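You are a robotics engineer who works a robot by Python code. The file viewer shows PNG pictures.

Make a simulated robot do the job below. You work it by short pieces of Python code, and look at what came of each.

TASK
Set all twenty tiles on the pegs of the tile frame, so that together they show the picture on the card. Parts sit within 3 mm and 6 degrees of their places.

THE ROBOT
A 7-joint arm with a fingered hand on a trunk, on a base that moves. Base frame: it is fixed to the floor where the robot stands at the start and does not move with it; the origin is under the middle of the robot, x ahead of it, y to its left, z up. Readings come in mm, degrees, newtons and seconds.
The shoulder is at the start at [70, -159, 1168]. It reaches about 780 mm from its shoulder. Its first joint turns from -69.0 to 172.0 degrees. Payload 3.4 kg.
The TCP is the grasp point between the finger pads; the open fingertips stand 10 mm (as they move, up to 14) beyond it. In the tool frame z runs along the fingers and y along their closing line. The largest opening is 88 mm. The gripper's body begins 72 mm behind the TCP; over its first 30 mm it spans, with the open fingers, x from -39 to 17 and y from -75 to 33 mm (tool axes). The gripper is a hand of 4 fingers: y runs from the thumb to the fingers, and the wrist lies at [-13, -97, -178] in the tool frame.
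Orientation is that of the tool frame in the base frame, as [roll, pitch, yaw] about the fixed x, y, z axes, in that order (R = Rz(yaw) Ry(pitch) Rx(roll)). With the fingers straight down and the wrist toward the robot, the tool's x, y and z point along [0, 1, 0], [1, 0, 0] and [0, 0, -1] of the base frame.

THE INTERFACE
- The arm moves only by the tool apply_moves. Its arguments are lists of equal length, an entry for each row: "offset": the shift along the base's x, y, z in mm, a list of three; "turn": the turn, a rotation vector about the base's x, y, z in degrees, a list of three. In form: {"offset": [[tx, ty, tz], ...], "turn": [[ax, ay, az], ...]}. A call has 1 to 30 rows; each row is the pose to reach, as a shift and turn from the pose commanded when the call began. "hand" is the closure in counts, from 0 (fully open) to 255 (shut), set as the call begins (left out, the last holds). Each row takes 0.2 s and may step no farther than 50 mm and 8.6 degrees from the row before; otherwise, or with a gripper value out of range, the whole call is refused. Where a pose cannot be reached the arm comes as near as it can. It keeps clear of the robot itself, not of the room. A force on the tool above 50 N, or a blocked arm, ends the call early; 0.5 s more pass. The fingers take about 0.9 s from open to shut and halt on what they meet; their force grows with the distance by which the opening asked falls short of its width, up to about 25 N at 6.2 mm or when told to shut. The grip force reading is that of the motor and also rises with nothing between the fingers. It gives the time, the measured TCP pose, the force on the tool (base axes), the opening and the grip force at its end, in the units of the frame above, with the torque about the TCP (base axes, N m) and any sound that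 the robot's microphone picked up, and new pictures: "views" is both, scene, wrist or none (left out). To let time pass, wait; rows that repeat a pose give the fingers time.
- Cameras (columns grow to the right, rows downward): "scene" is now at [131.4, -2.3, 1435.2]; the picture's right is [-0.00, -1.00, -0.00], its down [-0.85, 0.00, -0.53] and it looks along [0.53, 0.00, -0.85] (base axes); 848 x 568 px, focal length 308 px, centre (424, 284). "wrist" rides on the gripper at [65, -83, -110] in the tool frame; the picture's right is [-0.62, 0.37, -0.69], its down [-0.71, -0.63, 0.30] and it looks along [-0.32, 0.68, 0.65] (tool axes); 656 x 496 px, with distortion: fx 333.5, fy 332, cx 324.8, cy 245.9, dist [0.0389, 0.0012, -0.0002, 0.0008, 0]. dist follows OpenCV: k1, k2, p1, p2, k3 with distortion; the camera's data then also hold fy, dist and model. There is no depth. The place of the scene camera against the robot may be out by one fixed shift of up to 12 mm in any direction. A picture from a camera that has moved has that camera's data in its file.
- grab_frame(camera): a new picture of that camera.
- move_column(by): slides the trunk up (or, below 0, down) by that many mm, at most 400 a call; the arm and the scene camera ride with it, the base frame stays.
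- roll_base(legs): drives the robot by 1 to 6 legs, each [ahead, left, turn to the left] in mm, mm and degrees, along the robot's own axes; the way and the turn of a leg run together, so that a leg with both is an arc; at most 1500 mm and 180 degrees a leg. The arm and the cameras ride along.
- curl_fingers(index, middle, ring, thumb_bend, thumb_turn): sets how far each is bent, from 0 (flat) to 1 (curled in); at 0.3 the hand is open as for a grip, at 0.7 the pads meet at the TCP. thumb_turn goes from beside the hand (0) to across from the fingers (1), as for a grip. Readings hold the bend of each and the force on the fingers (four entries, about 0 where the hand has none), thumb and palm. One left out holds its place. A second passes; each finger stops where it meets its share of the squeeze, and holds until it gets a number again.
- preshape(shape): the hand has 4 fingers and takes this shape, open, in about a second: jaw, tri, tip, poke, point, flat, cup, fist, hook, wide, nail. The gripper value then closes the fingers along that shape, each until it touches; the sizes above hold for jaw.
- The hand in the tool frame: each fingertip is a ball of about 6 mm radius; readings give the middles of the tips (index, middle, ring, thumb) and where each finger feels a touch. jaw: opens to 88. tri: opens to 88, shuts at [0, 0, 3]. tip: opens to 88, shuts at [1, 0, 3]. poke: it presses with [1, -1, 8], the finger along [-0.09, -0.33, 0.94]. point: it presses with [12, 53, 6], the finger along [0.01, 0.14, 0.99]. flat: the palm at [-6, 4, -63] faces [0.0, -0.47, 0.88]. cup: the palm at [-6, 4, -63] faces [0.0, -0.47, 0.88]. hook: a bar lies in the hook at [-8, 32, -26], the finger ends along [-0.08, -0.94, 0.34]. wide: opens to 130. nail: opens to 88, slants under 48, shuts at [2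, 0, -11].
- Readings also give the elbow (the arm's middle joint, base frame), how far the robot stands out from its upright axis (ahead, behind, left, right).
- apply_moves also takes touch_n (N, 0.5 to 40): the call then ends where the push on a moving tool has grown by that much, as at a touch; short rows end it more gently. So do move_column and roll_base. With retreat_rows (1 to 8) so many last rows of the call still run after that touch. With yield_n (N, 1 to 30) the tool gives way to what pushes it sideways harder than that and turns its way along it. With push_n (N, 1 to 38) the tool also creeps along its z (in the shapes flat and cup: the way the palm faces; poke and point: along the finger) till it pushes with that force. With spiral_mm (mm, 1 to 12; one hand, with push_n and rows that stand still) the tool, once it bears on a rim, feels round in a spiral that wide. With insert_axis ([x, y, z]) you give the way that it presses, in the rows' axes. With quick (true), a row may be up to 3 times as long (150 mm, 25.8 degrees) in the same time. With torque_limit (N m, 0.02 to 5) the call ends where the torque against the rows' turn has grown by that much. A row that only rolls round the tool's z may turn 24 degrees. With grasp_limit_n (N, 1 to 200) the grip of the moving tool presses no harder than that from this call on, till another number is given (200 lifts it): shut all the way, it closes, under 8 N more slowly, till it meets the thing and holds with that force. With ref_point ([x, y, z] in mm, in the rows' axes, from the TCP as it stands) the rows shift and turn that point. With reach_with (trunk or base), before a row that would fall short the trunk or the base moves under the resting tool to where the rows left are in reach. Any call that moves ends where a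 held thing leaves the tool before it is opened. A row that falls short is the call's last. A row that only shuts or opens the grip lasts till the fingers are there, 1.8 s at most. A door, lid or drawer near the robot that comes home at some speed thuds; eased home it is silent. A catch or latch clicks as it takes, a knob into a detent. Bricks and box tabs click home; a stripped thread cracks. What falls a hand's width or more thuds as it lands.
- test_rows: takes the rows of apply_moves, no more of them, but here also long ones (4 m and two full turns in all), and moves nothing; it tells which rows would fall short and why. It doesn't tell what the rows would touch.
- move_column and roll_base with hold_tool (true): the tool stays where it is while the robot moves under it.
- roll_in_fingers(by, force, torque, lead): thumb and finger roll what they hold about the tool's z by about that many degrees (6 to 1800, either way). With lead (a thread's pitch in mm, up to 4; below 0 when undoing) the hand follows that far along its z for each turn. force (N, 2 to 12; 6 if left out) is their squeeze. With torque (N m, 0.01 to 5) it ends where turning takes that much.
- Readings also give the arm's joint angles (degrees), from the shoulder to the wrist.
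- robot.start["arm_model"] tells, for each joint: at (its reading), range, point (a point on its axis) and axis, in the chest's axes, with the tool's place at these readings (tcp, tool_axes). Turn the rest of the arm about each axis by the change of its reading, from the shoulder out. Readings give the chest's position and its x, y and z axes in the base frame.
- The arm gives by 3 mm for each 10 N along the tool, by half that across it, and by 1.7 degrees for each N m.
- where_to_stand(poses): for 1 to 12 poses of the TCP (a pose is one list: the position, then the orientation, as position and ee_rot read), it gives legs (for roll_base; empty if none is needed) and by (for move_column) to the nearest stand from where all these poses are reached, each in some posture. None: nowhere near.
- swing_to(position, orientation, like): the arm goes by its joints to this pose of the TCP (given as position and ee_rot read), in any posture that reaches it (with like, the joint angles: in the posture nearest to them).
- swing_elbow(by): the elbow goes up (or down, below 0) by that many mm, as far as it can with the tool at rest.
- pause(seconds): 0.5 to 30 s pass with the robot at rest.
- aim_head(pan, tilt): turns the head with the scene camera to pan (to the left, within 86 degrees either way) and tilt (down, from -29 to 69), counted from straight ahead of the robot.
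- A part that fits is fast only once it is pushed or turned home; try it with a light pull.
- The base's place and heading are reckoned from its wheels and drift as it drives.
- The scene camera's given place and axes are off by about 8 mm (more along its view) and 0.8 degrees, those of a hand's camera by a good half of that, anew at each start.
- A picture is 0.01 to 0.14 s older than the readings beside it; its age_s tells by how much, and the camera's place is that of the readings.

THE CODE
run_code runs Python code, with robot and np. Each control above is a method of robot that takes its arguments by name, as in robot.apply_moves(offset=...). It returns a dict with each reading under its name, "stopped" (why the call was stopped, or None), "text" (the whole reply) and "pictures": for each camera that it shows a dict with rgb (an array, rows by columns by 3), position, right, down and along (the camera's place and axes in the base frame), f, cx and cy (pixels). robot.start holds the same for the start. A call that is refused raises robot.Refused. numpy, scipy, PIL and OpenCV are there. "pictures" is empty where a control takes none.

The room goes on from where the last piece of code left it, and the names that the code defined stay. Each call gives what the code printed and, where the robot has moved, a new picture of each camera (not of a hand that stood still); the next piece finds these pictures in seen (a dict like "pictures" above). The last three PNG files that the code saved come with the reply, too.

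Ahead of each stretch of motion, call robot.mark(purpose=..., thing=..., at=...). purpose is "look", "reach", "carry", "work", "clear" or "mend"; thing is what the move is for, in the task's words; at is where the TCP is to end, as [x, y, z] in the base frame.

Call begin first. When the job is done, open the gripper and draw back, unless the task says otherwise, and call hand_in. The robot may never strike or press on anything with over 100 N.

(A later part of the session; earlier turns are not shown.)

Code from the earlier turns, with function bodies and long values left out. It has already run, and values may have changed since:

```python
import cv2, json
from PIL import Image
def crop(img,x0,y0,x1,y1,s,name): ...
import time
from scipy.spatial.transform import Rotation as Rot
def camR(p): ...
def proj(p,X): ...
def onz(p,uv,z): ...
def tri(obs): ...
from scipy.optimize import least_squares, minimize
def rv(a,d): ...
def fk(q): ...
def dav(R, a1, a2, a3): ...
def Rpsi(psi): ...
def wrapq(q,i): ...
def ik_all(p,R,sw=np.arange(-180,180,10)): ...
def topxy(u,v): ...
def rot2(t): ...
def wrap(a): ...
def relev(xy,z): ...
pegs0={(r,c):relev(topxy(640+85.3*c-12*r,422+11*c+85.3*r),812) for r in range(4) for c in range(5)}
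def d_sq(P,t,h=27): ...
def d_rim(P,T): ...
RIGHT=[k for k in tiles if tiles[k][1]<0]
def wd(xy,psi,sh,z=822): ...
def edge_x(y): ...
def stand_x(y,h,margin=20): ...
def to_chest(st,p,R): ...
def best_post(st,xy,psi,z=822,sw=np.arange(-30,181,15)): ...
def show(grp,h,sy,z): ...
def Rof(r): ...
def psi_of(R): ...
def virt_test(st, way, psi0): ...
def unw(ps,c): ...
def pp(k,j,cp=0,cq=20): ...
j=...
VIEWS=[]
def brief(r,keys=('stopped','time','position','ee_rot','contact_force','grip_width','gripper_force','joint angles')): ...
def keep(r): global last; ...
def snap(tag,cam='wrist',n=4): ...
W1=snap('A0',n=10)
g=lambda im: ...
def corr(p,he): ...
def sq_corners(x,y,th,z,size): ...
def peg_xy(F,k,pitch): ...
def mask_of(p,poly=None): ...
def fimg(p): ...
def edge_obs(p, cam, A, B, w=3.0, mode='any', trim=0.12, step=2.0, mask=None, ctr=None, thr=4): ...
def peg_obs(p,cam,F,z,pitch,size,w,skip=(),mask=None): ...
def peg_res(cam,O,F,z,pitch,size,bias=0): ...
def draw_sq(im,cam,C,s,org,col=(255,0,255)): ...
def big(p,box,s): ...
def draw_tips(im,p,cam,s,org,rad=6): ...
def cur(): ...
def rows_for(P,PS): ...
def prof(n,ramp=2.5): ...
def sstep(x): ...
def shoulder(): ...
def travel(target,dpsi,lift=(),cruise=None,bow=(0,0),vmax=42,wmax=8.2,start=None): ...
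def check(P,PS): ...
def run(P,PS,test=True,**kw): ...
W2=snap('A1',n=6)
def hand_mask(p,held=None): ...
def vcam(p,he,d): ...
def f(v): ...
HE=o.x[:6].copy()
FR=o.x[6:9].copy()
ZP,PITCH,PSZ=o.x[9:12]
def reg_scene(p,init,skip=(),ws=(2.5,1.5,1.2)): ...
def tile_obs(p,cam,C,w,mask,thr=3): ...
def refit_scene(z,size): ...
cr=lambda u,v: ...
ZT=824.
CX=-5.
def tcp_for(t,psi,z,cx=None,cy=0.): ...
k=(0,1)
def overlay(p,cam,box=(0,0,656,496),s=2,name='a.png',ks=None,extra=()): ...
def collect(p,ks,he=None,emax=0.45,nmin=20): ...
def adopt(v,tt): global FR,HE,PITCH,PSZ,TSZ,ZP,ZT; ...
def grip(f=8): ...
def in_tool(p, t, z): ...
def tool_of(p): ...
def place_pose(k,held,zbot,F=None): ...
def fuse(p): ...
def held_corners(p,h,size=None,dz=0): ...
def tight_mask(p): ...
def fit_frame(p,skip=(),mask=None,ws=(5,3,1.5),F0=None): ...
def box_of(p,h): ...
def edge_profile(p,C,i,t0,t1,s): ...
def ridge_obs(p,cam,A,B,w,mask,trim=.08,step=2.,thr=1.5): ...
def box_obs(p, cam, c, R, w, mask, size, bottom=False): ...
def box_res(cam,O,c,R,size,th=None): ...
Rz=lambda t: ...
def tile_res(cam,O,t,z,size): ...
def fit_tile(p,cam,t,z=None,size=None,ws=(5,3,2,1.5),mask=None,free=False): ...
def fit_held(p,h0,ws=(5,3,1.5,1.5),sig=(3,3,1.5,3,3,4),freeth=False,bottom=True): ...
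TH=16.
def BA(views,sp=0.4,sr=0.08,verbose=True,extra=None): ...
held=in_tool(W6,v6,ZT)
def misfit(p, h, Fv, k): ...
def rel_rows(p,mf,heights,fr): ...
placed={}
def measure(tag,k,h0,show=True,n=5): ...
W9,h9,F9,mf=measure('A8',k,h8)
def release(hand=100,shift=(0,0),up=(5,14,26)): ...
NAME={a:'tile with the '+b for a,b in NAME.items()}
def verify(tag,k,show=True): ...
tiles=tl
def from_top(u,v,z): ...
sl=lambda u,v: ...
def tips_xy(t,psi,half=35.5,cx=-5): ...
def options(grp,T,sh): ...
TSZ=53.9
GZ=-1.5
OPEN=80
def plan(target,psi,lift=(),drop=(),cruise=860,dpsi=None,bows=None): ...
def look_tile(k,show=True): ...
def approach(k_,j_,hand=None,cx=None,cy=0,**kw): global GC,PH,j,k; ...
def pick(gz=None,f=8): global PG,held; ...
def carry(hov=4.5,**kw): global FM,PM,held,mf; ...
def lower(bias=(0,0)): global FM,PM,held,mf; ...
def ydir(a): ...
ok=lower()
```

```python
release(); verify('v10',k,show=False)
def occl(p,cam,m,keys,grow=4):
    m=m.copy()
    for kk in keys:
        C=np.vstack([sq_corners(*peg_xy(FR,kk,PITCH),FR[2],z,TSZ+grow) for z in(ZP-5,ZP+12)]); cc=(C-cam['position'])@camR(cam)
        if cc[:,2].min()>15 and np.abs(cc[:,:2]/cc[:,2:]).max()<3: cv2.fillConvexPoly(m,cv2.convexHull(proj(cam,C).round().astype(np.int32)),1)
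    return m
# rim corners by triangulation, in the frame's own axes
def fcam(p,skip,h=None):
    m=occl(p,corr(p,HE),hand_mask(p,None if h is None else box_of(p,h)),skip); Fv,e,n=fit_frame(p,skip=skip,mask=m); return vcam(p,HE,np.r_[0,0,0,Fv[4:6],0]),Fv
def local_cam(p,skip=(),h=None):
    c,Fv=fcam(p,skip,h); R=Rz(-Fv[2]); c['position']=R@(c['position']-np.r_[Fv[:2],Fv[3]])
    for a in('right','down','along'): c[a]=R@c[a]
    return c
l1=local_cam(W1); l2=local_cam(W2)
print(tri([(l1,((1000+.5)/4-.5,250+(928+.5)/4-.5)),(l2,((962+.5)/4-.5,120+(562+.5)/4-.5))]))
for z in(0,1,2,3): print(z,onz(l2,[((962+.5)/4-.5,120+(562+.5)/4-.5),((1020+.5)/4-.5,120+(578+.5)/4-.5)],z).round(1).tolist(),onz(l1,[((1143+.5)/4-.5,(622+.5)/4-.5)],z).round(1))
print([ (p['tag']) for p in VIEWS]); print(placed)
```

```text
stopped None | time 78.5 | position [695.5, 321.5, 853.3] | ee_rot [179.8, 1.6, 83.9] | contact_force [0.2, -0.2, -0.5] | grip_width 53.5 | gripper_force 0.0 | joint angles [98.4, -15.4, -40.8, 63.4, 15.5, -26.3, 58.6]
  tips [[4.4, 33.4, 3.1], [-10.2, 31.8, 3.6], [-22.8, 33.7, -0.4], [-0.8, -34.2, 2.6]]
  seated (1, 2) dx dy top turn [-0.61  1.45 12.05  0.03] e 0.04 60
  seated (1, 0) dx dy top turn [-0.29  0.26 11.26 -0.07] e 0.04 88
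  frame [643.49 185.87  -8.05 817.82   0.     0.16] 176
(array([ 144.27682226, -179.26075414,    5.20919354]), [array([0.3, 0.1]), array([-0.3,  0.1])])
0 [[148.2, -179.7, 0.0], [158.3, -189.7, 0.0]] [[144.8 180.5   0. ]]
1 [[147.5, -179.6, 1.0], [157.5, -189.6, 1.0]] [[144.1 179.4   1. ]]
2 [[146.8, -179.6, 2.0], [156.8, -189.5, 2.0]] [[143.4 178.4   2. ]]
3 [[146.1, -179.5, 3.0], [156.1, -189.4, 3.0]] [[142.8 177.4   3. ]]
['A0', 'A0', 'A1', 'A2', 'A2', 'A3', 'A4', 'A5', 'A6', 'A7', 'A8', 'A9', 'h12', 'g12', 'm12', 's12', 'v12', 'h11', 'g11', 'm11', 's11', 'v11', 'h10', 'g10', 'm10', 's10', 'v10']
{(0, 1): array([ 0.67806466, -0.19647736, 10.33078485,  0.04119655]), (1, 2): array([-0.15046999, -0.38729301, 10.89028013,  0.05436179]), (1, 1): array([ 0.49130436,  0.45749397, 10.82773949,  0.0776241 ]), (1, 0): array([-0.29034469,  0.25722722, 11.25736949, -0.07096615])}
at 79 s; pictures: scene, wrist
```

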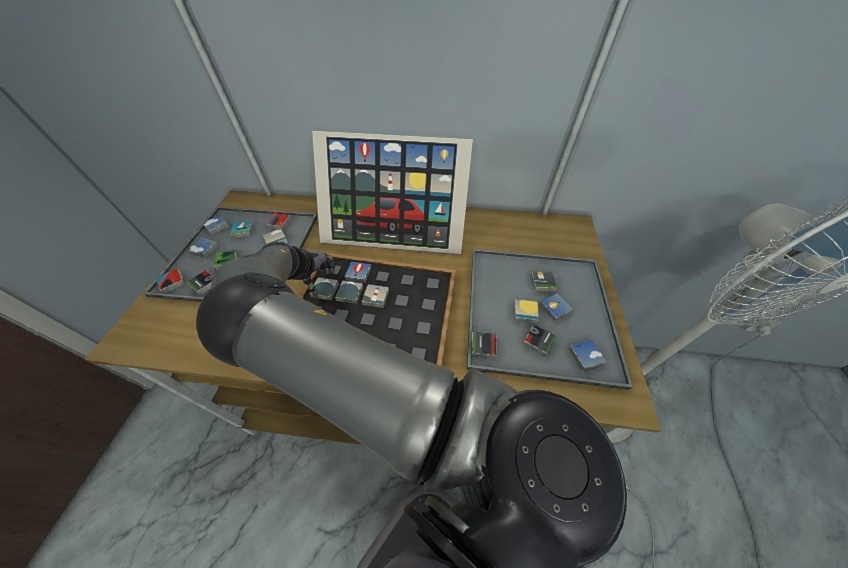

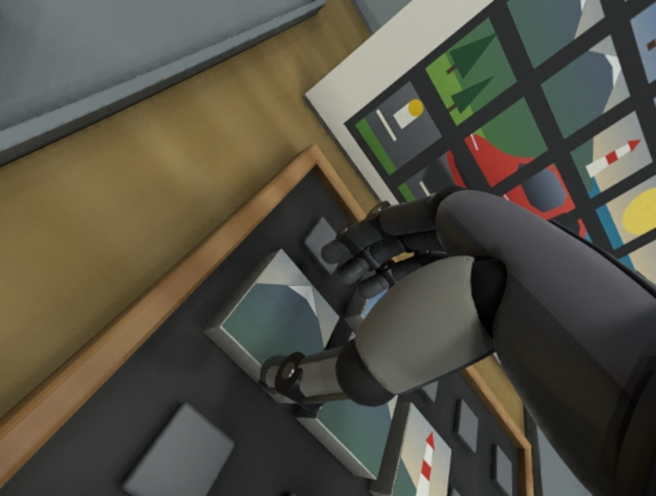

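```python
V={p['tag']:p for p in VIEWS if p['cam']=='wrist'}; V['A0']=W1
order=[(0,1),(1,2),(1,1),(1,0)]
for tags,n,hk in((['A0','A1'],0,0),(['A6','A7','A8'],0,1),(['A9'],1,0),(['m12','s12'],1,1),(['v12'],2,0),(['m11','s11'],2,1),(['v11'],3,0),(['m10','s10'],3,1),(['v10'],4,0)):
    for t in tags:
        V[t]['placed']=order[:n]; V[t]['held']=None
        if hk:
            kk=order[n]; h0=(np.array([-4.5,.8,-4 if n==0 else -1.]),Rpsi(0).T@Rz(-92 if n in(1,2) else (-90.5 if n==0 else -2))); V[t]['held']=fit_held(V[t],h0)[0]
OFF={kk:np.array([v[0],v[1],v[3]]) for kk,v in placed.items()}
for kk in OFF: OFF[kk][:2]=rot2(-FR[2])@OFF[kk][:2]
GEO=dict(ax=145.,ay=179.,zr=3.,zf=-5.,top=10.9,tsz=TSZ,psz=PSZ)
def lcam(p,u):
    # camera in the frame's own axes; u = frame x, y, turn, z, and two tilts of the view
    c=vcam(p,HE,np.r_[0,0,0,u[4:6],0]); R=Rz(-u[2]); c['position']=R@(c['position']-np.r_[u[:2],u[3]])
    for a in('right','down','along'): c[a]=R@c[a]
    return c
def pegl(kk): return np.array([(1.5-kk[0])*68.,(2-kk[1])*68.])
def land_obs(p,u,w,keys):
    c=lcam(p,u); cam=corr(p,HE); h=p.get('held'); m0=hand_mask(p,None if h is None else box_of(p,h)); m=m0.copy()
    for kk in keys:
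        C=np.vstack([sq_corners(*pegl(kk),0,z,TSZ+3) for z in(-5,11.5)]); cc=(C-c['position'])@camR(c)
        if cc[:,2].min()>15 and np.abs(cc[:,:2]/cc[:,2:]).max()<3: cv2.fillConvexPoly(m,cv2.convexHull(proj(c,C).round().astype(np.int32)),1)
    ob={'peg':peg_obs(p,c,np.zeros(3),0,68.,GEO['psz'],w,skip=keys,mask=m),'tile':{}}; R=[]
    for i,(ax,sg) in enumerate(((0,1),(0,-1),(1,1),(1,-1))):
        hs=(GEO['ax'],GEO['ay']); a=hs[ax]*sg; inside=(c['position'][ax]-a)*sg/c['position'][2]
        if -0.12<inside<0.0: continue
        z=GEO['zf'] if inside<0 else GEO['zr']; es=np.linspace(-hs[1-ax]+6,hs[1-ax]-6,13)
        for e0,e1 in zip(es[:-1],es[1:]):
            A=np.zeros(3);B=np.zeros(3);A[ax]=B[ax]=a;A[1-ax]=e0;B[1-ax]=e1;A[2]=B[2]=z; ct=(A+B)/2; ct[ax]+=5*sg
            o=edge_obs(p,c,A,B,w,'dark_out',mask=m,ctr=ct,trim=.05,step=5,thr=3)
            if o is not None: t,uv,nn,st=o; R.append(np.c_[np.full(len(t),ax),np.full(len(t),sg),np.full(len(t),inside<0),e0+t*(e1-e0),uv,nn])
    ob['rim']=np.vstack(R) if R else np.zeros((0,8))
    for kk in keys:
        d=OFF.get(kk,np.zeros(3)); O=box_obs(p,c,np.r_[pegl(kk)+d[:2],GEO['top']],Rz(d[2]),w,m0,GEO['tsz'])
        if len(O)>=8: ob['tile'][kk]=O
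    return ob
def land_res(c,ob,G,off):
    out={}
    if len(ob['peg']): out['peg']=peg_res(c,ob['peg'],np.zeros(3),0,68.,G['psz'])
    O=ob['rim']
    if len(O):
        a=np.where(O[:,0]==0,G['ax'],G['ay'])*O[:,1]; X=np.c_[np.where(O[:,0]==0,a,O[:,3]),np.where(O[:,0]==0,O[:,3],a),np.where(O[:,2]>0,G['zf'],G['zr'])]
        out['rim']=((proj(c,X)-O[:,4:6])*O[:,6:8]).sum(1)
    for kk,O in ob['tile'].items():
        d=off.get(kk,np.zeros(3)); out[kk]=box_res(c,O,np.r_[pegl(kk)+d[:2],G['top']],Rz(d[2]),G['tsz'])
    return out
def robw(r,s=0.4): return np.sign(r)*np.sqrt(np.log1p((r/s)**2))*s
WGT={'peg':1.,'rim':.6}
def fit_view(p,u0,keys,ws=(6,3,1.5)):
    u=np.array(u0,float)
    for w in ws:
        ob=land_obs(p,u,w,keys); s=max(.4,w/4)
        o=least_squares(lambda x:np.concatenate([robw(r,s)*WGT.get(a,1.) for a,r in land_res(lcam(p,x),ob,GEO,OFF).items()]+[x[4:]/0.12*.8,(x[:4]-u0[:4])*.1]),u); u=o.x
    p['u']=u; p['ob']=ob; return u,{a:(len(r),round(float(np.median(np.abs(r))),2)) for a,r in land_res(lcam(p,u),ob,GEO,OFF).items()}
MAPV=[p for p in V.values() if 'placed' in p]
for p in MAPV: fit_view(p,np.r_[FR,ZP,0,0],p['placed'])
def map_ba(views,geo=True,verbose=True):
    gk=list(GEO) if geo else []; ks=sorted({kk for p in views for kk in p['ob']['tile']}); ng=len(gk); nk=3*len(ks)
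    x0=np.r_[[GEO[a] for a in gk],np.concatenate([OFF.get(kk,np.zeros(3)) for kk in ks]),np.concatenate([p['u'] for p in views])]
    def un(x): return {**GEO,**dict(zip(gk,x[:ng]))},{kk:x[ng+3*i:ng+3*i+3] for i,kk in enumerate(ks)},x[ng+nk:].reshape(-1,6)
    def blk(p,G,off,u): return np.concatenate([robw(r)*WGT.get(a,1.) for a,r in land_res(lcam(p,u),p['ob'],G,off).items()]+[u[4:]/0.12*.8])
    def f(x):
        G,off,U=un(x); return np.concatenate([blk(p,G,off,u) for p,u in zip(views,U)]+[(x[:ng]-x0[:ng])*.1,x[ng:ng+nk]*.1])
    from scipy.sparse import lil_matrix
    G,off,U=un(x0); ns=[len(blk(p,G,off,u)) for p,u in zip(views,U)]; J=np.zeros((sum(ns)+ng+nk,len(x0)),bool); J[:,:ng+nk]=1; r0=0
    for i,n in enumerate(ns): J[r0:r0+n,ng+nk+6*i:ng+nk+6*i+6]=1; r0+=n
    from scipy.optimize._numdiff import approx_derivative,group_columns
    grp=group_columns(J)
    o=least_squares(f,x0,jac=lambda x:approx_derivative(f,x,method='2-point',abs_step=1e-4,sparsity=(J,grp)).toarray(),max_nfev=15)
    G,off,U=un(o.x); GEO.update(G); OFF.update({kk:v.copy() for kk,v in off.items()})
    for p,u in zip(views,U): p['u']=u.copy()
    if verbose: print({a:round(float(b),2) for a,b in GEO.items()}); print({kk:v.round(2).tolist() for kk,v in OFF.items()})
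t0=time.time(); map_ba(MAPV)
for p in MAPV: fit_view(p,p['u'],p['placed'],ws=(2,1.5))
map_ba(MAPV)
for p in MAPV: u,e=fit_view(p,p['u'],p['placed'],ws=(1.5,)); print(p['tag'],u.round(2),e)
print(time.time()-t0)
```

```text
{'ax': 144.68, 'ay': 179.01, 'zr': -0.05, 'zf': -4.5, 'top': 10.88, 'tsz': 53.97, 'psz': 29.63}
{(0, 1): [0.5, -0.39, -0.02], (1, 2): [0.1, -0.25, 0.12], (1, 1): [0.46, 0.43, -0.02], (1, 0): [-0.15, -0.01, -0.05]}
{'ax': 144.6, 'ay': 178.47, 'zr': -2.9, 'zf': -4.4, 'top': 10.88, 'tsz': 53.97, 'psz': 29.63}
{(0, 1): [0.51, -0.39, -0.02], (1, 2): [0.11, -0.26, 0.12], (1, 1): [0.47, 0.43, -0.02], (1, 0): [-0.15, -0.01, -0.05]}
A0 [640.53 186.84  -8.17 817.67  -0.    -0.1 ] {'peg': (685, 0.12), 'rim': (3, 0.08)}
A1 [639.96 187.38  -8.02 817.65  -0.08   0.  ] {'peg': (246, 0.13), 'rim': (24, 0.07)}
A6 [640.68 187.21  -8.04 818.65   0.     0.  ] {'peg': (500, 0.16), 'rim': (11, 0.26)}
A7 [639.63 186.99  -8.06 817.6    0.04  -0.05] {'peg': (467, 0.12), 'rim': (6, 0.2)}
A8 [639.76 187.09  -8.08 816.96  -0.11   0.03] {'peg': (453, 0.17), 'rim': (8, 0.11)}
A9 [640.95 187.87  -8.11 818.46   0.02   0.06] {'peg': (451, 0.13), 'rim': (13, 0.12), (0, 1): (105, 0.06)}
m12 [640.34 188.07  -8.04 818.07   0.07   0.05] {'peg': (614, 0.18), 'rim': (3, 0.56)}
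s12 [639.79 187.19  -8.11 818.82   0.04  -0.12] {'peg': (605, 0.16)}
v12 [640.09 187.69  -8.03 818.17   0.02  -0.1 ] {'peg': (593, 0.14), 'rim': (4, 0.34), (1, 2): (90, 0.23)}
m11 [640.24 186.45  -8.02 818.25   0.08  -0.04] {'peg': (403, 0.17), (0, 1): (82, 0.06), (1, 2): (110, 0.07)}
s11 [639.85 186.98  -8.08 817.99  -0.01  -0.04] {'peg': (407, 0.15), (0, 1): (87, 0.09), (1, 2): (99, 0.07)}
v11 [640.28 186.91  -8.06 818.06   0.07   0.02] {'peg': (376, 0.12), (0, 1): (78, 0.06), (1, 2): (93, 0.09), (1, 1): (104, 0.09)}
m10 [642.87 186.01  -8.   817.72   0.06   0.  ] {'peg': (180, 0.21), 'rim': (79, 0.06), (1, 2): (63, 0.11), (1, 1): (77, 0.05)}
s10 [642.83 186.21  -8.01 816.42  -0.    -0.05] {'peg': (176, 0.21), 'rim': (79, 0.05), (1, 2): (56, 0.11), (1, 1): (86, 0.06)}
v10 [643.51 186.03  -8.05 818.04  -0.01   0.05] {'peg': (176, 0.19), 'rim': (77, 0.04), (1, 2): (59, 0.11), (1, 1): (70, 0.05), (1, 0): (88, 0.05)}
24.327035427093506
at 79 s; pictures: none, as the robot has not moved
```

```python
_edge_obs=edge_obs
def wood(p):
    if 'wood' not in p:
        f=fimg(p); w=(f[...,0]-f[...,2])*2.0; p['wood']={'rgb':p['rgb'],'fl':np.repeat(w[...,None],3,2).copy()}
    return p['wood']
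def edge_obs(p,cam,A,B,w=3.0,mode='any',trim=0.12,step=2.0,mask=None,ctr=None,thr=4):
    return _edge_obs(wood(p) if step==5 else p,cam,A,B,w,mode,trim,step,mask,ctr,thr)
GEO.update(zr=3.,zf=-5.,ax=145.,ay=179.)
for ws in((4,),(2.5,),(1.5,)):
    for p in MAPV: fit_view(p,p['u'],p['placed'],ws=ws)
    map_ba(MAPV)
for p in MAPV:
    u,e=fit_view(p,p['u'],p['placed'],ws=(1.5,)); O=p['ob']['rim']; r=land_res(lcam(p,u),p['ob'],GEO,OFF).get('rim',[])
    print(p['tag'],u.round(2),e['peg'],{(int(a),int(b),int(c)):(int(m.sum()),round(float(np.median(r[m])),2)) for a,b,c in np.unique(O[:,:3],axis=0) for m in [(O[:,:3]==[a,b,c]).all(1)]})
```

```text
{'ax': 145.37, 'ay': 179.14, 'zr': 0.31, 'zf': -5.42, 'top': 10.85, 'tsz': 53.98, 'psz': 29.61}
{(0, 1): [0.52, -0.37, -0.02], (1, 2): [0.11, -0.26, 0.12], (1, 1): [0.46, 0.45, -0.01], (1, 0): [-0.15, -0.0, -0.04]}
{'ax': 145.37, 'ay': 179.13, 'zr': 0.25, 'zf': -5.42, 'top': 10.85, 'tsz': 53.98, 'psz': 29.62}
{(0, 1): [0.52, -0.37, -0.02], (1, 2): [0.11, -0.25, 0.12], (1, 1): [0.47, 0.45, -0.01], (1, 0): [-0.15, -0.0, -0.05]}
{'ax': 145.37, 'ay': 179.13, 'zr': 0.2, 'zf': -5.42, 'top': 10.85, 'tsz': 53.98, 'psz': 29.63}
{(0, 1): [0.53, -0.37, -0.02], (1, 2): [0.12, -0.26, 0.12], (1, 1): [0.47, 0.45, -0.02], (1, 0): [-0.14, 0.0, -0.05]}
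A0 [640.51 186.81  -8.17 817.67  -0.01  -0.1 ] (685, 0.12) {(0, 1, 1): (33, 0.02), (1, -1, 1): (13, 1.31), (1, 1, 1): (40, 0.17)}
A1 [640.01 187.35  -8.01 817.6   -0.09  -0.03] (245, 0.12) {(0, 1, 1): (52, -0.17)}
A6 [640.69 187.21  -8.04 818.64  -0.    -0.01] (500, 0.16) {(0, 1, 1): (16, -0.22), (1, 1, 1): (45, 0.04)}
A7 [639.62 186.99  -8.06 817.62   0.05  -0.04] (467, 0.13) {(0, 1, 1): (16, 0.29), (1, 1, 1): (43, -0.11)}
A8 [639.75 187.09  -8.08 816.98  -0.1    0.03] (453, 0.18) {(0, 1, 1): (16, 0.21), (1, 1, 1): (41, -0.08)}
A9 [640.96 187.86  -8.11 818.45   0.01   0.05] (451, 0.12) {(0, 1, 1): (20, -0.06), (1, 1, 1): (45, 0.1)}
m12 [640.34 188.07  -8.04 818.09   0.08   0.05] (614, 0.18) {(0, 1, 1): (16, 0.12), (1, 1, 1): (37, -0.14)}
s12 [639.79 187.19  -8.11 818.84   0.06  -0.11] (605, 0.16) {(0, 1, 1): (18, 0.13), (1, 1, 1): (37, -0.09)}
v12 [640.08 187.69  -8.03 818.18   0.02  -0.09] (593, 0.13) {(0, 1, 1): (16, 0.09), (1, 1, 1): (39, -0.0)}
m11 [640.24 186.45  -8.02 818.26   0.08  -0.04] (404, 0.17) {(1, 1, 1): (42, -0.0)}
s11 [639.85 186.97  -8.08 818.    -0.01  -0.04] (407, 0.15) {(1, 1, 1): (41, -0.01)}
v11 [640.28 186.9   -8.06 818.07   0.06   0.02] (376, 0.11) {(1, 1, 1): (46, 0.06)}
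m10 [642.87 185.96  -7.99 817.73   0.05   0.01] (180, 0.21) {(0, 1, 1): (25, -0.18), (1, -1, 1): (4, -0.04), (1, 1, 0): (80, -0.02)}
s10 [642.78 186.35  -8.02 816.63  -0.05  -0.06] (177, 0.21) {(0, 1, 1): (25, -0.17), (1, -1, 1): (4, -0.01), (1, 1, 0): (81, 0.07)}
v10 [643.51 186.01  -8.05 818.05  -0.01   0.04] (176, 0.19) {(0, 1, 1): (24, -0.1), (1, -1, 1): (4, 0.22), (1, 1, 0): (77, -0.04)}
at 79 s; pictures: none, as the robot has not moved
```

```python
WGT['rim']=.4; PITCH=68.; PSZ=GEO['psz']
def he_refit(views):
    global HE,FR,ZP
    LC=[lcam(p,p['u']) for p in views]
    def f(x):
        R=[x[:3]/3,x[3:6]/.35]; Rf=Rz(x[8]); o=np.r_[x[6:8],x[9]]
        for p,c in zip(views,LC):
            cam=corr(p,x[:6]); dR=Rot.from_matrix(Rf@camR(c)@camR(cam).T); X=p['tcp']; Xl=camR(c)@camR(cam).T@(X-cam['position'])+c['position']
            R+=[(o+Rf@Xl-X)/0.6,np.degrees(dR.as_rotvec())/0.08]
        R.append([((camR(corr(views[0],x[:6]))*0+camR(views[0]))@(x[:3]-HE[:3]))[2]/0.3])
        return np.concatenate(R)
    o=least_squares(f,np.r_[HE,FR,ZP]); print(o.x.round(2),'was',np.r_[HE,FR,ZP].round(2)); print((o.fun[6:-1].reshape(-1,6)*[.6,.6,.6,.08,.08,.08]).std(0).round(2))
    HE=o.x[:6].copy();FR=o.x[6:9].copy();ZP=o.x[9]
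he_refit(MAPV)
for p in MAPV: fit_view(p,np.r_[FR,ZP,0,0],p['placed'])
def locate(p):
    best=None
    for d in((0,0),(4,0),(-4,0),(0,4),(0,-4)):
        u,e=fit_view(p,np.r_[FR[:2]+d,FR[2],ZP,0,0],p['placed'],ws=(7,4,2,1.5)); r=np.concatenate(list(land_res(lcam(p,u),p['ob'],GEO,OFF).values())); sc_=(np.abs(r)<.4).sum()
        if best is None or sc_>best[0]: best=(sc_,u,e,p['ob'],len(r))
        if d==(0,0) and sc_>.8*len(r) and sc_>250: break
    p['u'],p['ob']=best[1],best[3]; print('frame',best[1].round(2),'inliers %d/%d'%(best[0],best[4]),{a:b for a,b in best[2].items() if b[1]>.25 or a in('peg','rim')}); return best[1]
def draw_map(p,name,h=None):
    c=lcam(p,p['u']); im=big(p,(0,0,656,496),2)
    for kk in pegs0:
        if kk in p['placed']: d=OFF.get(kk,np.zeros(3)); draw_sq(im,c,sq_corners(*(pegl(kk)+d[:2]),d[2],GEO['top'],TSZ),2,(0,0),(0,255,0))
        elif kk!=k: draw_sq(im,c,sq_corners(*pegl(kk),0,0,PSZ),2,(0,0),(255,255,0))
    if h is not None: cam=corr(p,HE); draw_sq(im,cam,held_corners(p,h),2,(0,0)); draw_sq(im,cam,held_corners(p,h,dz=TH),2,(0,0),(0,255,255))
    Image.fromarray(im).save(name)
def measure(tag,k,h0,show=True,n=4):
    p=fuse(snap(tag,n=n)); h,dv,e,ne=fit_held(p,h0); p['held']=h; p['placed']=list(placed)
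    print('held',h[0].round(2),'moved',dv[:6].round(1),'e %.2f'%e,{a:b[0] for a,b in ne.items()})
    Fv=locate(p); mf=misfit(p,h,Fv,k); MAPV.append(p)
    print('off',mf[0].round(2),'turn %.2f over peg %.2f tilt'%mf[1:3],mf[3].round(1)[:2])
    if show: draw_map(p,'a.png',h)
    return p,h,Fv,mf
def verify(k,show=False):
    p=fuse(snap('v%d%d'%k,n=4)); p['held']=None; p['placed']=list(placed)
    # locate without the new tile, but with its peg hidden
    OFF[k]=np.r_[rot2(-FR[2])@(-mf[0]),-mf[1]]; p['placed']=list(placed)+[k]; u=locate(p); c=lcam(p,u); m=hand_mask(p); v=np.r_[OFF[k][:2],GEO['top'],OFF[k][2]]; v0=v.copy()
    p['ob']['tile'].pop(k,None)
    u=least_squares(lambda x:np.concatenate([robw(r)*WGT.get(a,1.) for a,r in land_res(lcam(p,x),p['ob'],GEO,OFF).items()]+[x[4:]/0.12*.8,(x[:4]-u[:4])*.1]),u).x; c=lcam(p,u)
    for w in(6,3,1.5):
        O=box_obs(p,c,np.r_[pegl(k),0]+v[:3],Rz(v[3]),w,m,TSZ)
        o=least_squares(lambda x:np.r_[box_res(c,O,np.r_[pegl(k),0]+x[:3],Rz(x[3]),TSZ),(x-v0)*.1],v,loss='cauchy',f_scale=max(.35,w/4)); v=o.x
    e=np.median(np.abs(o.fun[:-4])); print('SEATED',k,'dx dy top turn',v.round(2),'e %.2f'%e,len(O))
    v2=least_squares(lambda x:box_res(c,O,np.r_[pegl(k)+x[:2],GEO['top']],Rz(x[2]),TSZ),v[[0,1,3]],loss='cauchy',f_scale=.35).x
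    placed[k]=v; OFF[k]=v2; p['ob']['tile'][k]=O; p['u']=u; MAPV.append(p)
    if show: draw_map(p,'v.png')
    assert np.abs(v[:2]).max()<2 and abs(v[2]-GEO['top'])<1.5 and e<.3,'check the seat'
def lower(bias=(0,0)):
    global PM,held,FM,mf
    h=mf[2]; assert np.linalg.norm(mf[0])<6 and h>0.8,'far off'
    m2=(mf[0]+bias,)+mf[1:]
    hs=[max(h-1.2,1.5),max(min(h-2.5,1.5),.8),-.3,-2,-3.6,-5,-6.2,-7.3,-8.4]
    r=keep(robot.apply_moves(**rel_rows(PM,m2,hs,[.85]+[1]*8),touch_n=3)); brief(r); print('  forces',r['finger forces'],r.get('touch'))
    PM,held,FM,mf=measure('s%d%d'%k,k,held,n=3)
    assert mf[2]<-3.8 and np.abs(mf[3][:2]).max()<2.5,'not down'
# refresh the tray tiles from the wrist views with the new mount
for kk in RIGHT:
    if kk in placed: continue
    est=[]
    for t in('A1','A2','A3','A4','h12','g12','h11','g11','h10','g10'):
        p=V[t]; v,O,e=fit_tile(p,corr(p,HE),tiles[kk],ws=(8,4,2,1.5))
        if v is not None and e<.2 and sum((O[:,0]==i).sum()>=8 for i in range(4))>=3: est.append(v[:3])
    if est: print(kk,(np.median(est,0)-tiles[kk]).round(1),np.std(est,0).round(1),len(est)); tiles[kk]=np.median(est,0)
```

```text
[ -0.78   0.11  -2.34  -0.2   -0.25  -0.04 640.54 186.03  -8.4  817.97] was [ -0.51  -0.75  -1.68   0.03  -0.38  -0.25 640.27 187.25  -8.08 817.87]
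[0.41 0.5  0.56 0.05 0.05 0.04]
(3, 0) [-1.5 -2.  -0.4] [0.8 0.8 0. ] 5
(0, 4) [-2.4  1.2 -0.2] [0.3 0.2 0.2] 6
(1, 3) [-1.9  1.2  0. ] [0. 0. 0.] 1
(0, 3) [-3.1  1.3 -0.5] [0. 0. 0.] 1
at 79 s; pictures: none, as the robot has not moved
```

```python
def brief(r): print(' t %.0f'%r['time'],r['position'],r['ee_rot'],'F',r['contact_force'],'w',r['grip_width'],'q',[round(x) for x in r['joint angles']],'STOP '+r['stopped'][:60] if r['stopped'] else '', *[l for l in r['text'].split('\n') if 'sound' in l or 'hear' in l])
def do(k_,j_,shift=0,**kw):
    approach(k_,j_,**kw); pick(); carry(); lower(); release(shift=ydir(shift)); verify(k)
do((1,3),0)
```

```text
path rows 15 bow 0 wrist 332-508 turn -1
 t 83 [642.1, -185.2, 845.6] [-180.0, -0.1, 82.6] F [-0.3, -0.2, 0.8] w 60.1 q [139, 47, -64, 116, -37, 38, 36] 
tile (1, 3) [ 643.3 -191.1   -7.1] moved [0.6 0.9 0. ] [38, 10, 16, 21] e 0.07
 t 84 [645.0, -188.1, 820.4] [179.9, 0.0, 82.7] F [0.2, 0.7, 0.5] w 60.1 q [135, 51, -59, 112, -34, 39, 33] 
 t 85 [645.5, -188.6, 820.4] [179.9, -0.1, 82.6] F [0.5, -0.5, 0.1] w 48.6 q [135, 51, -59, 112, -34, 38, 33] 
  tips [[5.4, 29.2, 3.5], [-9.5, 29.7, 2.8], [-22.9, 28.7, 0.0], [0.6, -32.5, 1.9]] forces [4.5, 2.0, 1.4, 0.0, 8.0, 0.0] touch [[4.9, 26.6, 3.0], [-9.0, 25.0, 2.3], [-23.3, 24.4, 1.2], [0.3, -27.7, 2.2]]
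in hand [-4.02 -1.08 -2.05] [-0.5  0.  -0.4 -0.2  0.5  1.8] e 0.05 {0: 41, 2: 16, 3: 29}
path rows 15 bow 0 wrist 329-383 turn 1
 t 89 [665.2, 119.0, 835.4] [-179.8, 0.0, 83.5] F [-0.2, 0.4, -0.8] w 48.2 q [116, 1, -29, 108, 11, 14, 40] 
  forces [3.7, 2.0, 1.9, 0.0, 7.6, 0.0]
held [-4.09 -1.3  -2.47] moved [-0.1 -0.2 -0.4  0.2 -1.7 -0. ] e 0.06 {0: 41, 2: 15, 3: 27, 6: 20, 7: 45, 8: 6, 10: 5}
frame [640.4  185.82  -8.38 818.11  -0.07  -0.04] inliers 585/653 {'peg': (261, 0.16), 'rim': (46, 0.15)}
off [ 0.94 -0.61] turn -0.31 over peg 4.09 tilt [ 1.3 -0.3]
 t 92 [666.7, 118.1, 824.4] [179.9, -0.9, 83.0] F [0.1, 1.6, 0.7] w 48.2 q [114, 3, -28, 107, 11, 16, 40] STOP stopped in row 9: the force on the tool changed by as much a
  forces [3.9, 2.1, 1.6, 0.0, 7.8, 0.0] [[4.8, 25.9, 3.7], [-8.6, 25.2, 2.6], [-23.9, 24.8, 0.5], [0.6, -28.0, 1.6]]
held [-4.1  -1.22 -2.58] moved [-0.   0.1 -0.1 -0.1  0.3  0. ] e 0.08 {0: 41, 2: 15, 3: 17, 6: 20, 7: 45, 8: 6, 10: 5}
frame [640.44 186.47  -8.37 817.18   0.02  -0.08] inliers 568/644 {'peg': (268, 0.18), 'rim': (48, 0.14)}
off [-0.34  0.51] turn 0.18 over peg -5.41 tilt [0.  0.2]
 t 94 [666.4, 117.4, 849.2] [179.9, -0.9, 83.0] F [0.2, -0.5, -0.6] w 54.0 q [119, 2, -29, 110, 10, 15, 40] 
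  tips [[5.1, 32.0, 2.5], [-9.2, 32.2, 4.7], [-22.7, 32.9, 0.1], [0.4, -33.3, 3.2]]
frame [640.32 186.84  -8.29 816.82  -0.06  -0.02] inliers 669/727 {'peg': (244, 0.15), 'rim': (46, 0.19)}
SEATED (1, 3) dx dy top turn [ 0.11 -0.21 11.2   0.04] e 0.04 70
at 94 s; pictures: scene, wrist, h.png, a.png
```

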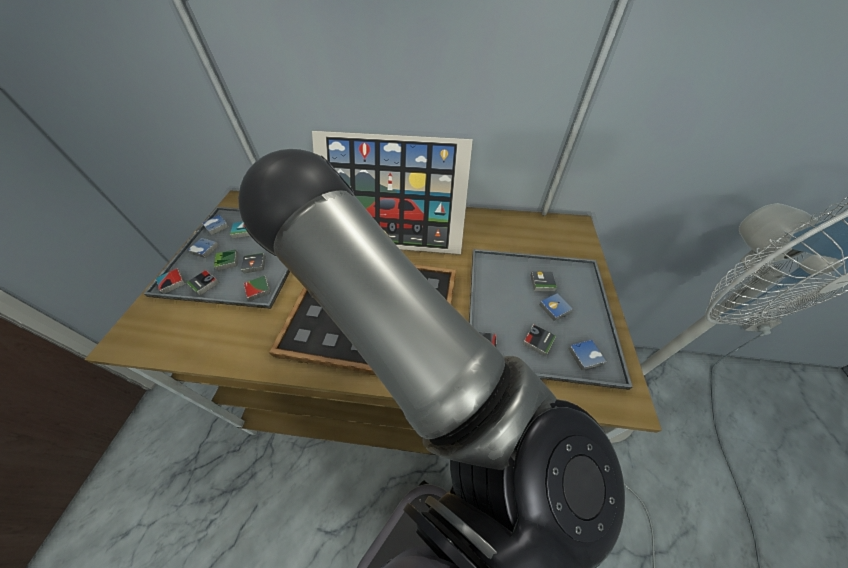

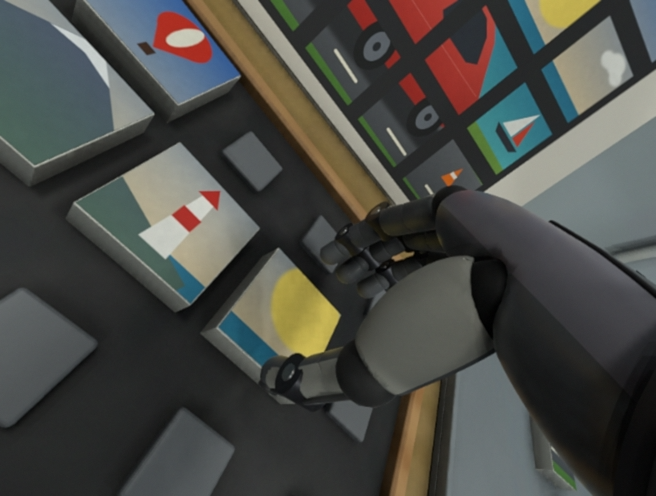

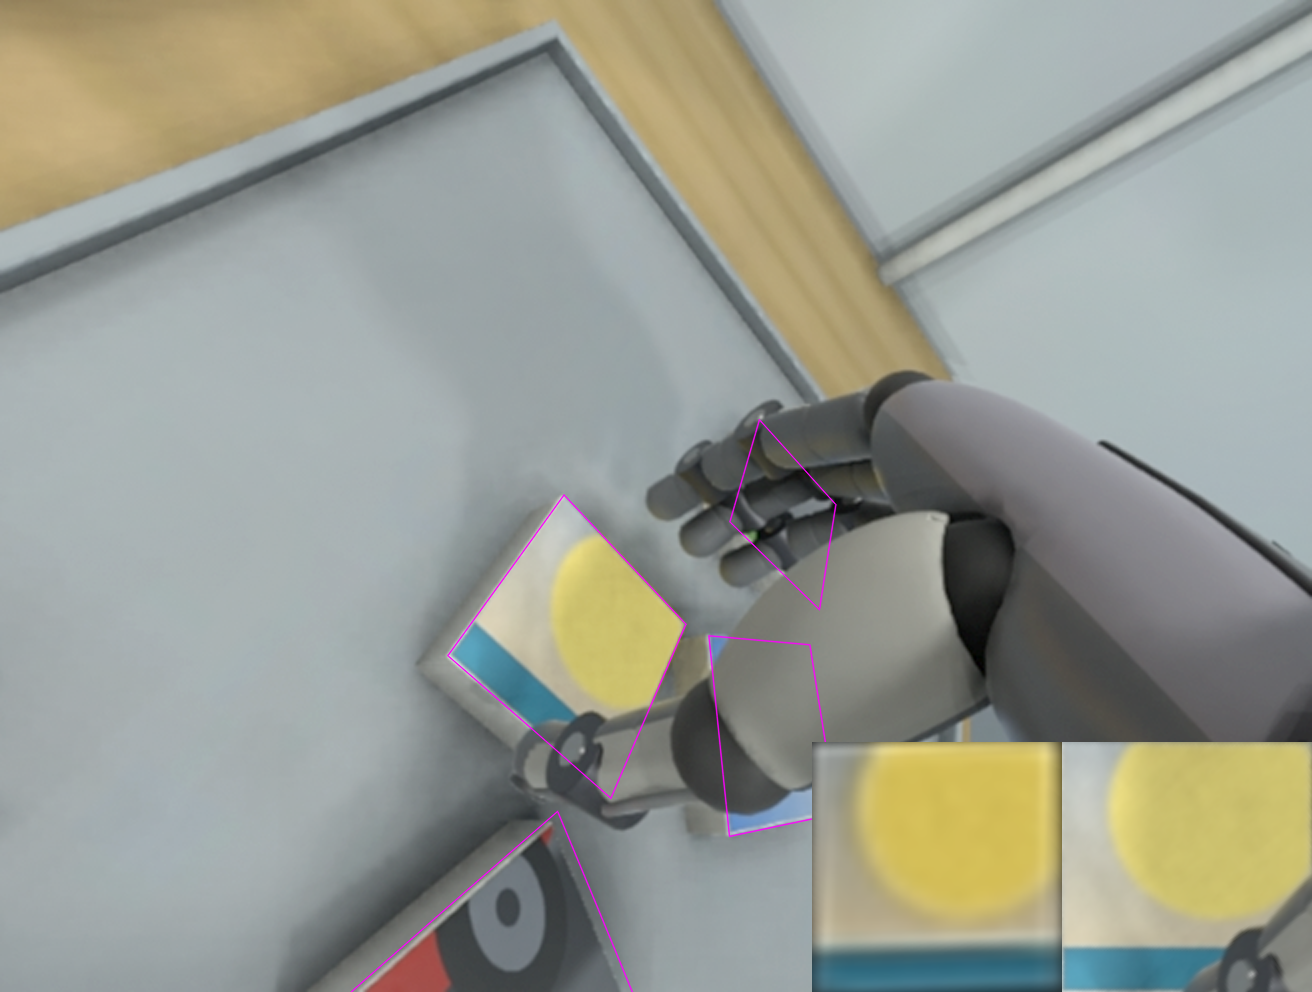

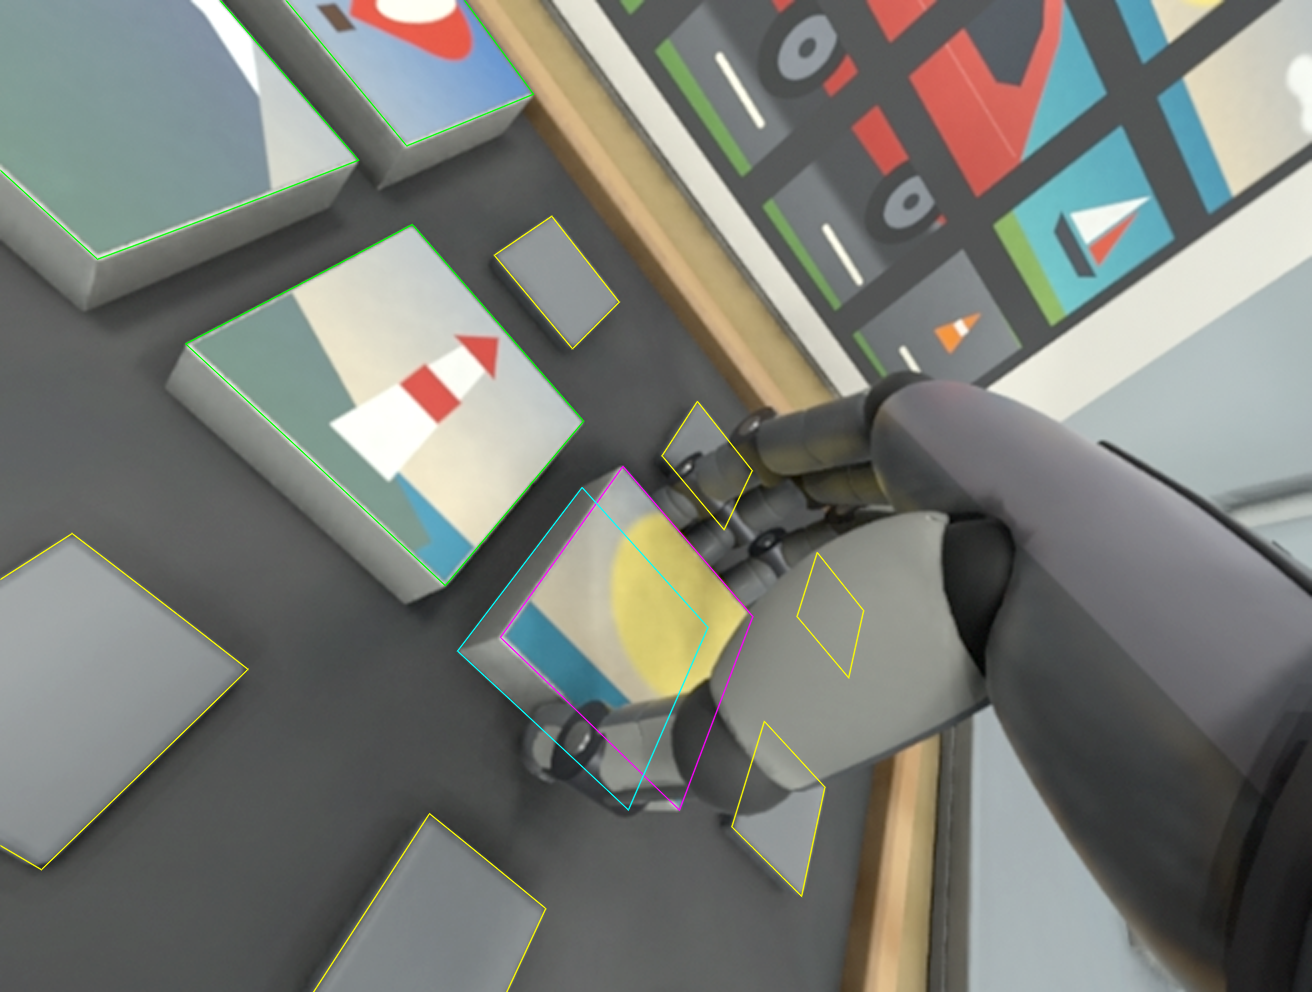

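```python
GROT=2.0
def gpsi(k,j): return float(wrap(tiles[k][2]+90*j+GROT))
def approach(k_,j_,hand=None,cx=None,cy=-0.7,**kw):
    global k,j,PH,GC
    GC=(CX if cx is None else cx,cy); psi=gpsi(k_,j_); T=tcp_for(tiles[k_],psi,ZT+23,*GC)
    P,PS=plan(T,psi,**{'cruise':860,**kw}); k,j=k_,j_
    robot.mark(purpose='reach',thing=NAME[k],at=(T-[0,0,24]).round().tolist())
    run(P,PS,test=False,hand=OPEN if hand is None else hand); PH=look_tile(k)
def descend(gz=None,**kw):
    gz=GZ if gz is None else gz; psi=gpsi(k,j); T=tcp_for(tiles[k],psi,ZT+gz,*GC); d=T-PH['tcp']
    dR=Rot.from_matrix(Rpsi(psi)@PH['Rt'].T).as_rotvec()
    r=keep(robot.apply_moves(offset=[(d*[a,a,b]).round(2).tolist() for a,b in((.7,.2),(1,.5),(1,.8),(1,1))],turn=[(np.degrees(dR)*a).round(3).tolist() for a in(.7,1,1,1)],**kw)); brief(r)
    assert max(r['finger forces'])<1.0 and np.linalg.norm(r['contact_force'])<3.5,('touch on the way down',r['finger forces'],r.get('touch'))
def close(f=8):
    global held,PG
    r=grip(f); assert 45<r['grip_width']<54 and r['finger forces'][4]>3
    PG=fuse(snap('g%d%d'%k,n=3)); h0=in_tool(PG,tiles[k],ZT); held,dv,e,ne=fit_held(PG,h0,ws=(6,3,1.5),sig=(3,3,1.5,1,1,4),bottom=False)
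    print('in hand',held[0].round(2),dv[:6].round(1),'e %.2f'%e,{a:b[0] for a,b in ne.items()})
def pick(gz=None,f=8): descend(gz); close(f)
do((3,0),0)
```

```text
path rows 12 bow 0 wrist 363-473 turn 9
 t 97 [737.8, -250.4, 848.2] [-179.8, -0.3, 92.0] F [0.4, -0.5, -0.2] w 60.4 q [149, 62, -69, 82, -82, 27, 64] 
tile (3, 0) [ 738.8 -254.1    0.1] moved [ 0.1 -0.6  0.1] [15, 8, 19, 41] e 0.06
 t 98 [741.8, -248.0, 821.5] [-179.8, 0.1, 92.1] F [-0.1, -0.1, 0.6] w 60.4 q [147, 67, -64, 79, -80, 24, 60] 
 t 100 [741.8, -247.9, 821.4] [-179.8, 0.0, 92.1] F [-0.2, -0.2, 0.1] w 48.6 q [147, 67, -64, 79, -80, 24, 60] 
  tips [[5.7, 30.9, 3.1], [-9.1, 30.0, 2.5], [-22.7, 30.3, 0.0], [1.3, -31.8, 2.0]] forces [4.4, 2.3, 1.5, 0.0, 8.1, 0.0] touch [[4.7, 27.0, 3.1], [-8.7, 26.5, 3.5], [-22.7, 25.1, 0.4], [0.5, -26.5, 1.5]]
in hand [-5.43 -0.4  -1.36] [ 0.7  2.  -0.   0.   0.4  1.7] e 0.03 {0: 25, 2: 17, 3: 42}
path rows 23 bow 50 wrist 381-479 turn -7
 t 107 [560.2, 340.5, 836.0] [180.0, -0.2, 85.3] F [-0.7, 0.0, -1.3] w 47.9 q [114, -13, -3, 87, -66, -30, 130] 
  forces [4.1, 2.1, 1.4, 0.0, 7.8, 0.0]
held [-5.8  -0.38 -1.34] moved [-0.4  0.   0.  -0.3  0.9 -0.4] e 0.06 {0: 34, 2: 16, 3: 42, 6: 20, 7: 44, 8: 5, 10: 5}
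frame [641.05 186.01  -8.43 817.58   0.    -0.14] inliers 279/314 {'peg': (189, 0.18), 'rim': (72, 0.11)}
off [0.65 0.2 ] turn -0.39 over peg 3.95 tilt [-1.5  0.8]
 t 110 [559.5, 341.9, 827.2] [-179.7, 1.6, 84.9] F [1.1, -1.3, 1.0] w 47.9 q [112, -11, -2, 84, -65, -32, 126] STOP stopped in row 9: the force on the tool changed by as much a
  forces [4.1, 2.5, 1.7, 0.0, 7.5, 0.1] [[4.5, 26.9, 3.4], [-8.9, 25.7, 2.6], [-23.2, 26.3, 0.2], [-0.2, -26.9, 2.7]]
held [-6.05 -0.13 -1.32] moved [-0.2  0.2  0.   0.1 -0.  -0. ] e 0.11 {0: 35, 2: 16, 3: 42, 6: 20, 7: 8, 8: 6, 10: 5}
frame [639.94 186.68  -8.34 817.74   0.1   -0.13] inliers 265/315 {'peg': (179, 0.18), 'rim': (81, 0.14)}
off [ 0.1 -0.3] turn 0.07 over peg -5.26 tilt [0.2 0.1]
 t 111 [560.9, 341.4, 852.8] [-179.7, 1.6, 85.0] F [0.3, 0.6, 0.3] w 53.2 q [117, -11, 0, 87, -63, -33, 124] 
  tips [[5.2, 33.0, 2.7], [-10.0, 33.7, 3.1], [-22.9, 33.1, -0.2], [-0.4, -33.9, 1.9]]
frame [640.94 186.25  -8.31 818.38   0.05  -0.07] inliers 454/493 {'peg': (214, 0.21), 'rim': (78, 0.12), (0, 1): (10, 0.28), (1, 3): (35, 0.29)}
SEATED (3, 0) dx dy top turn [-0.52  0.25 11.02  0.09] e 0.03 102
at 111 s; pictures: scene, wrist, h.png, a.png
```

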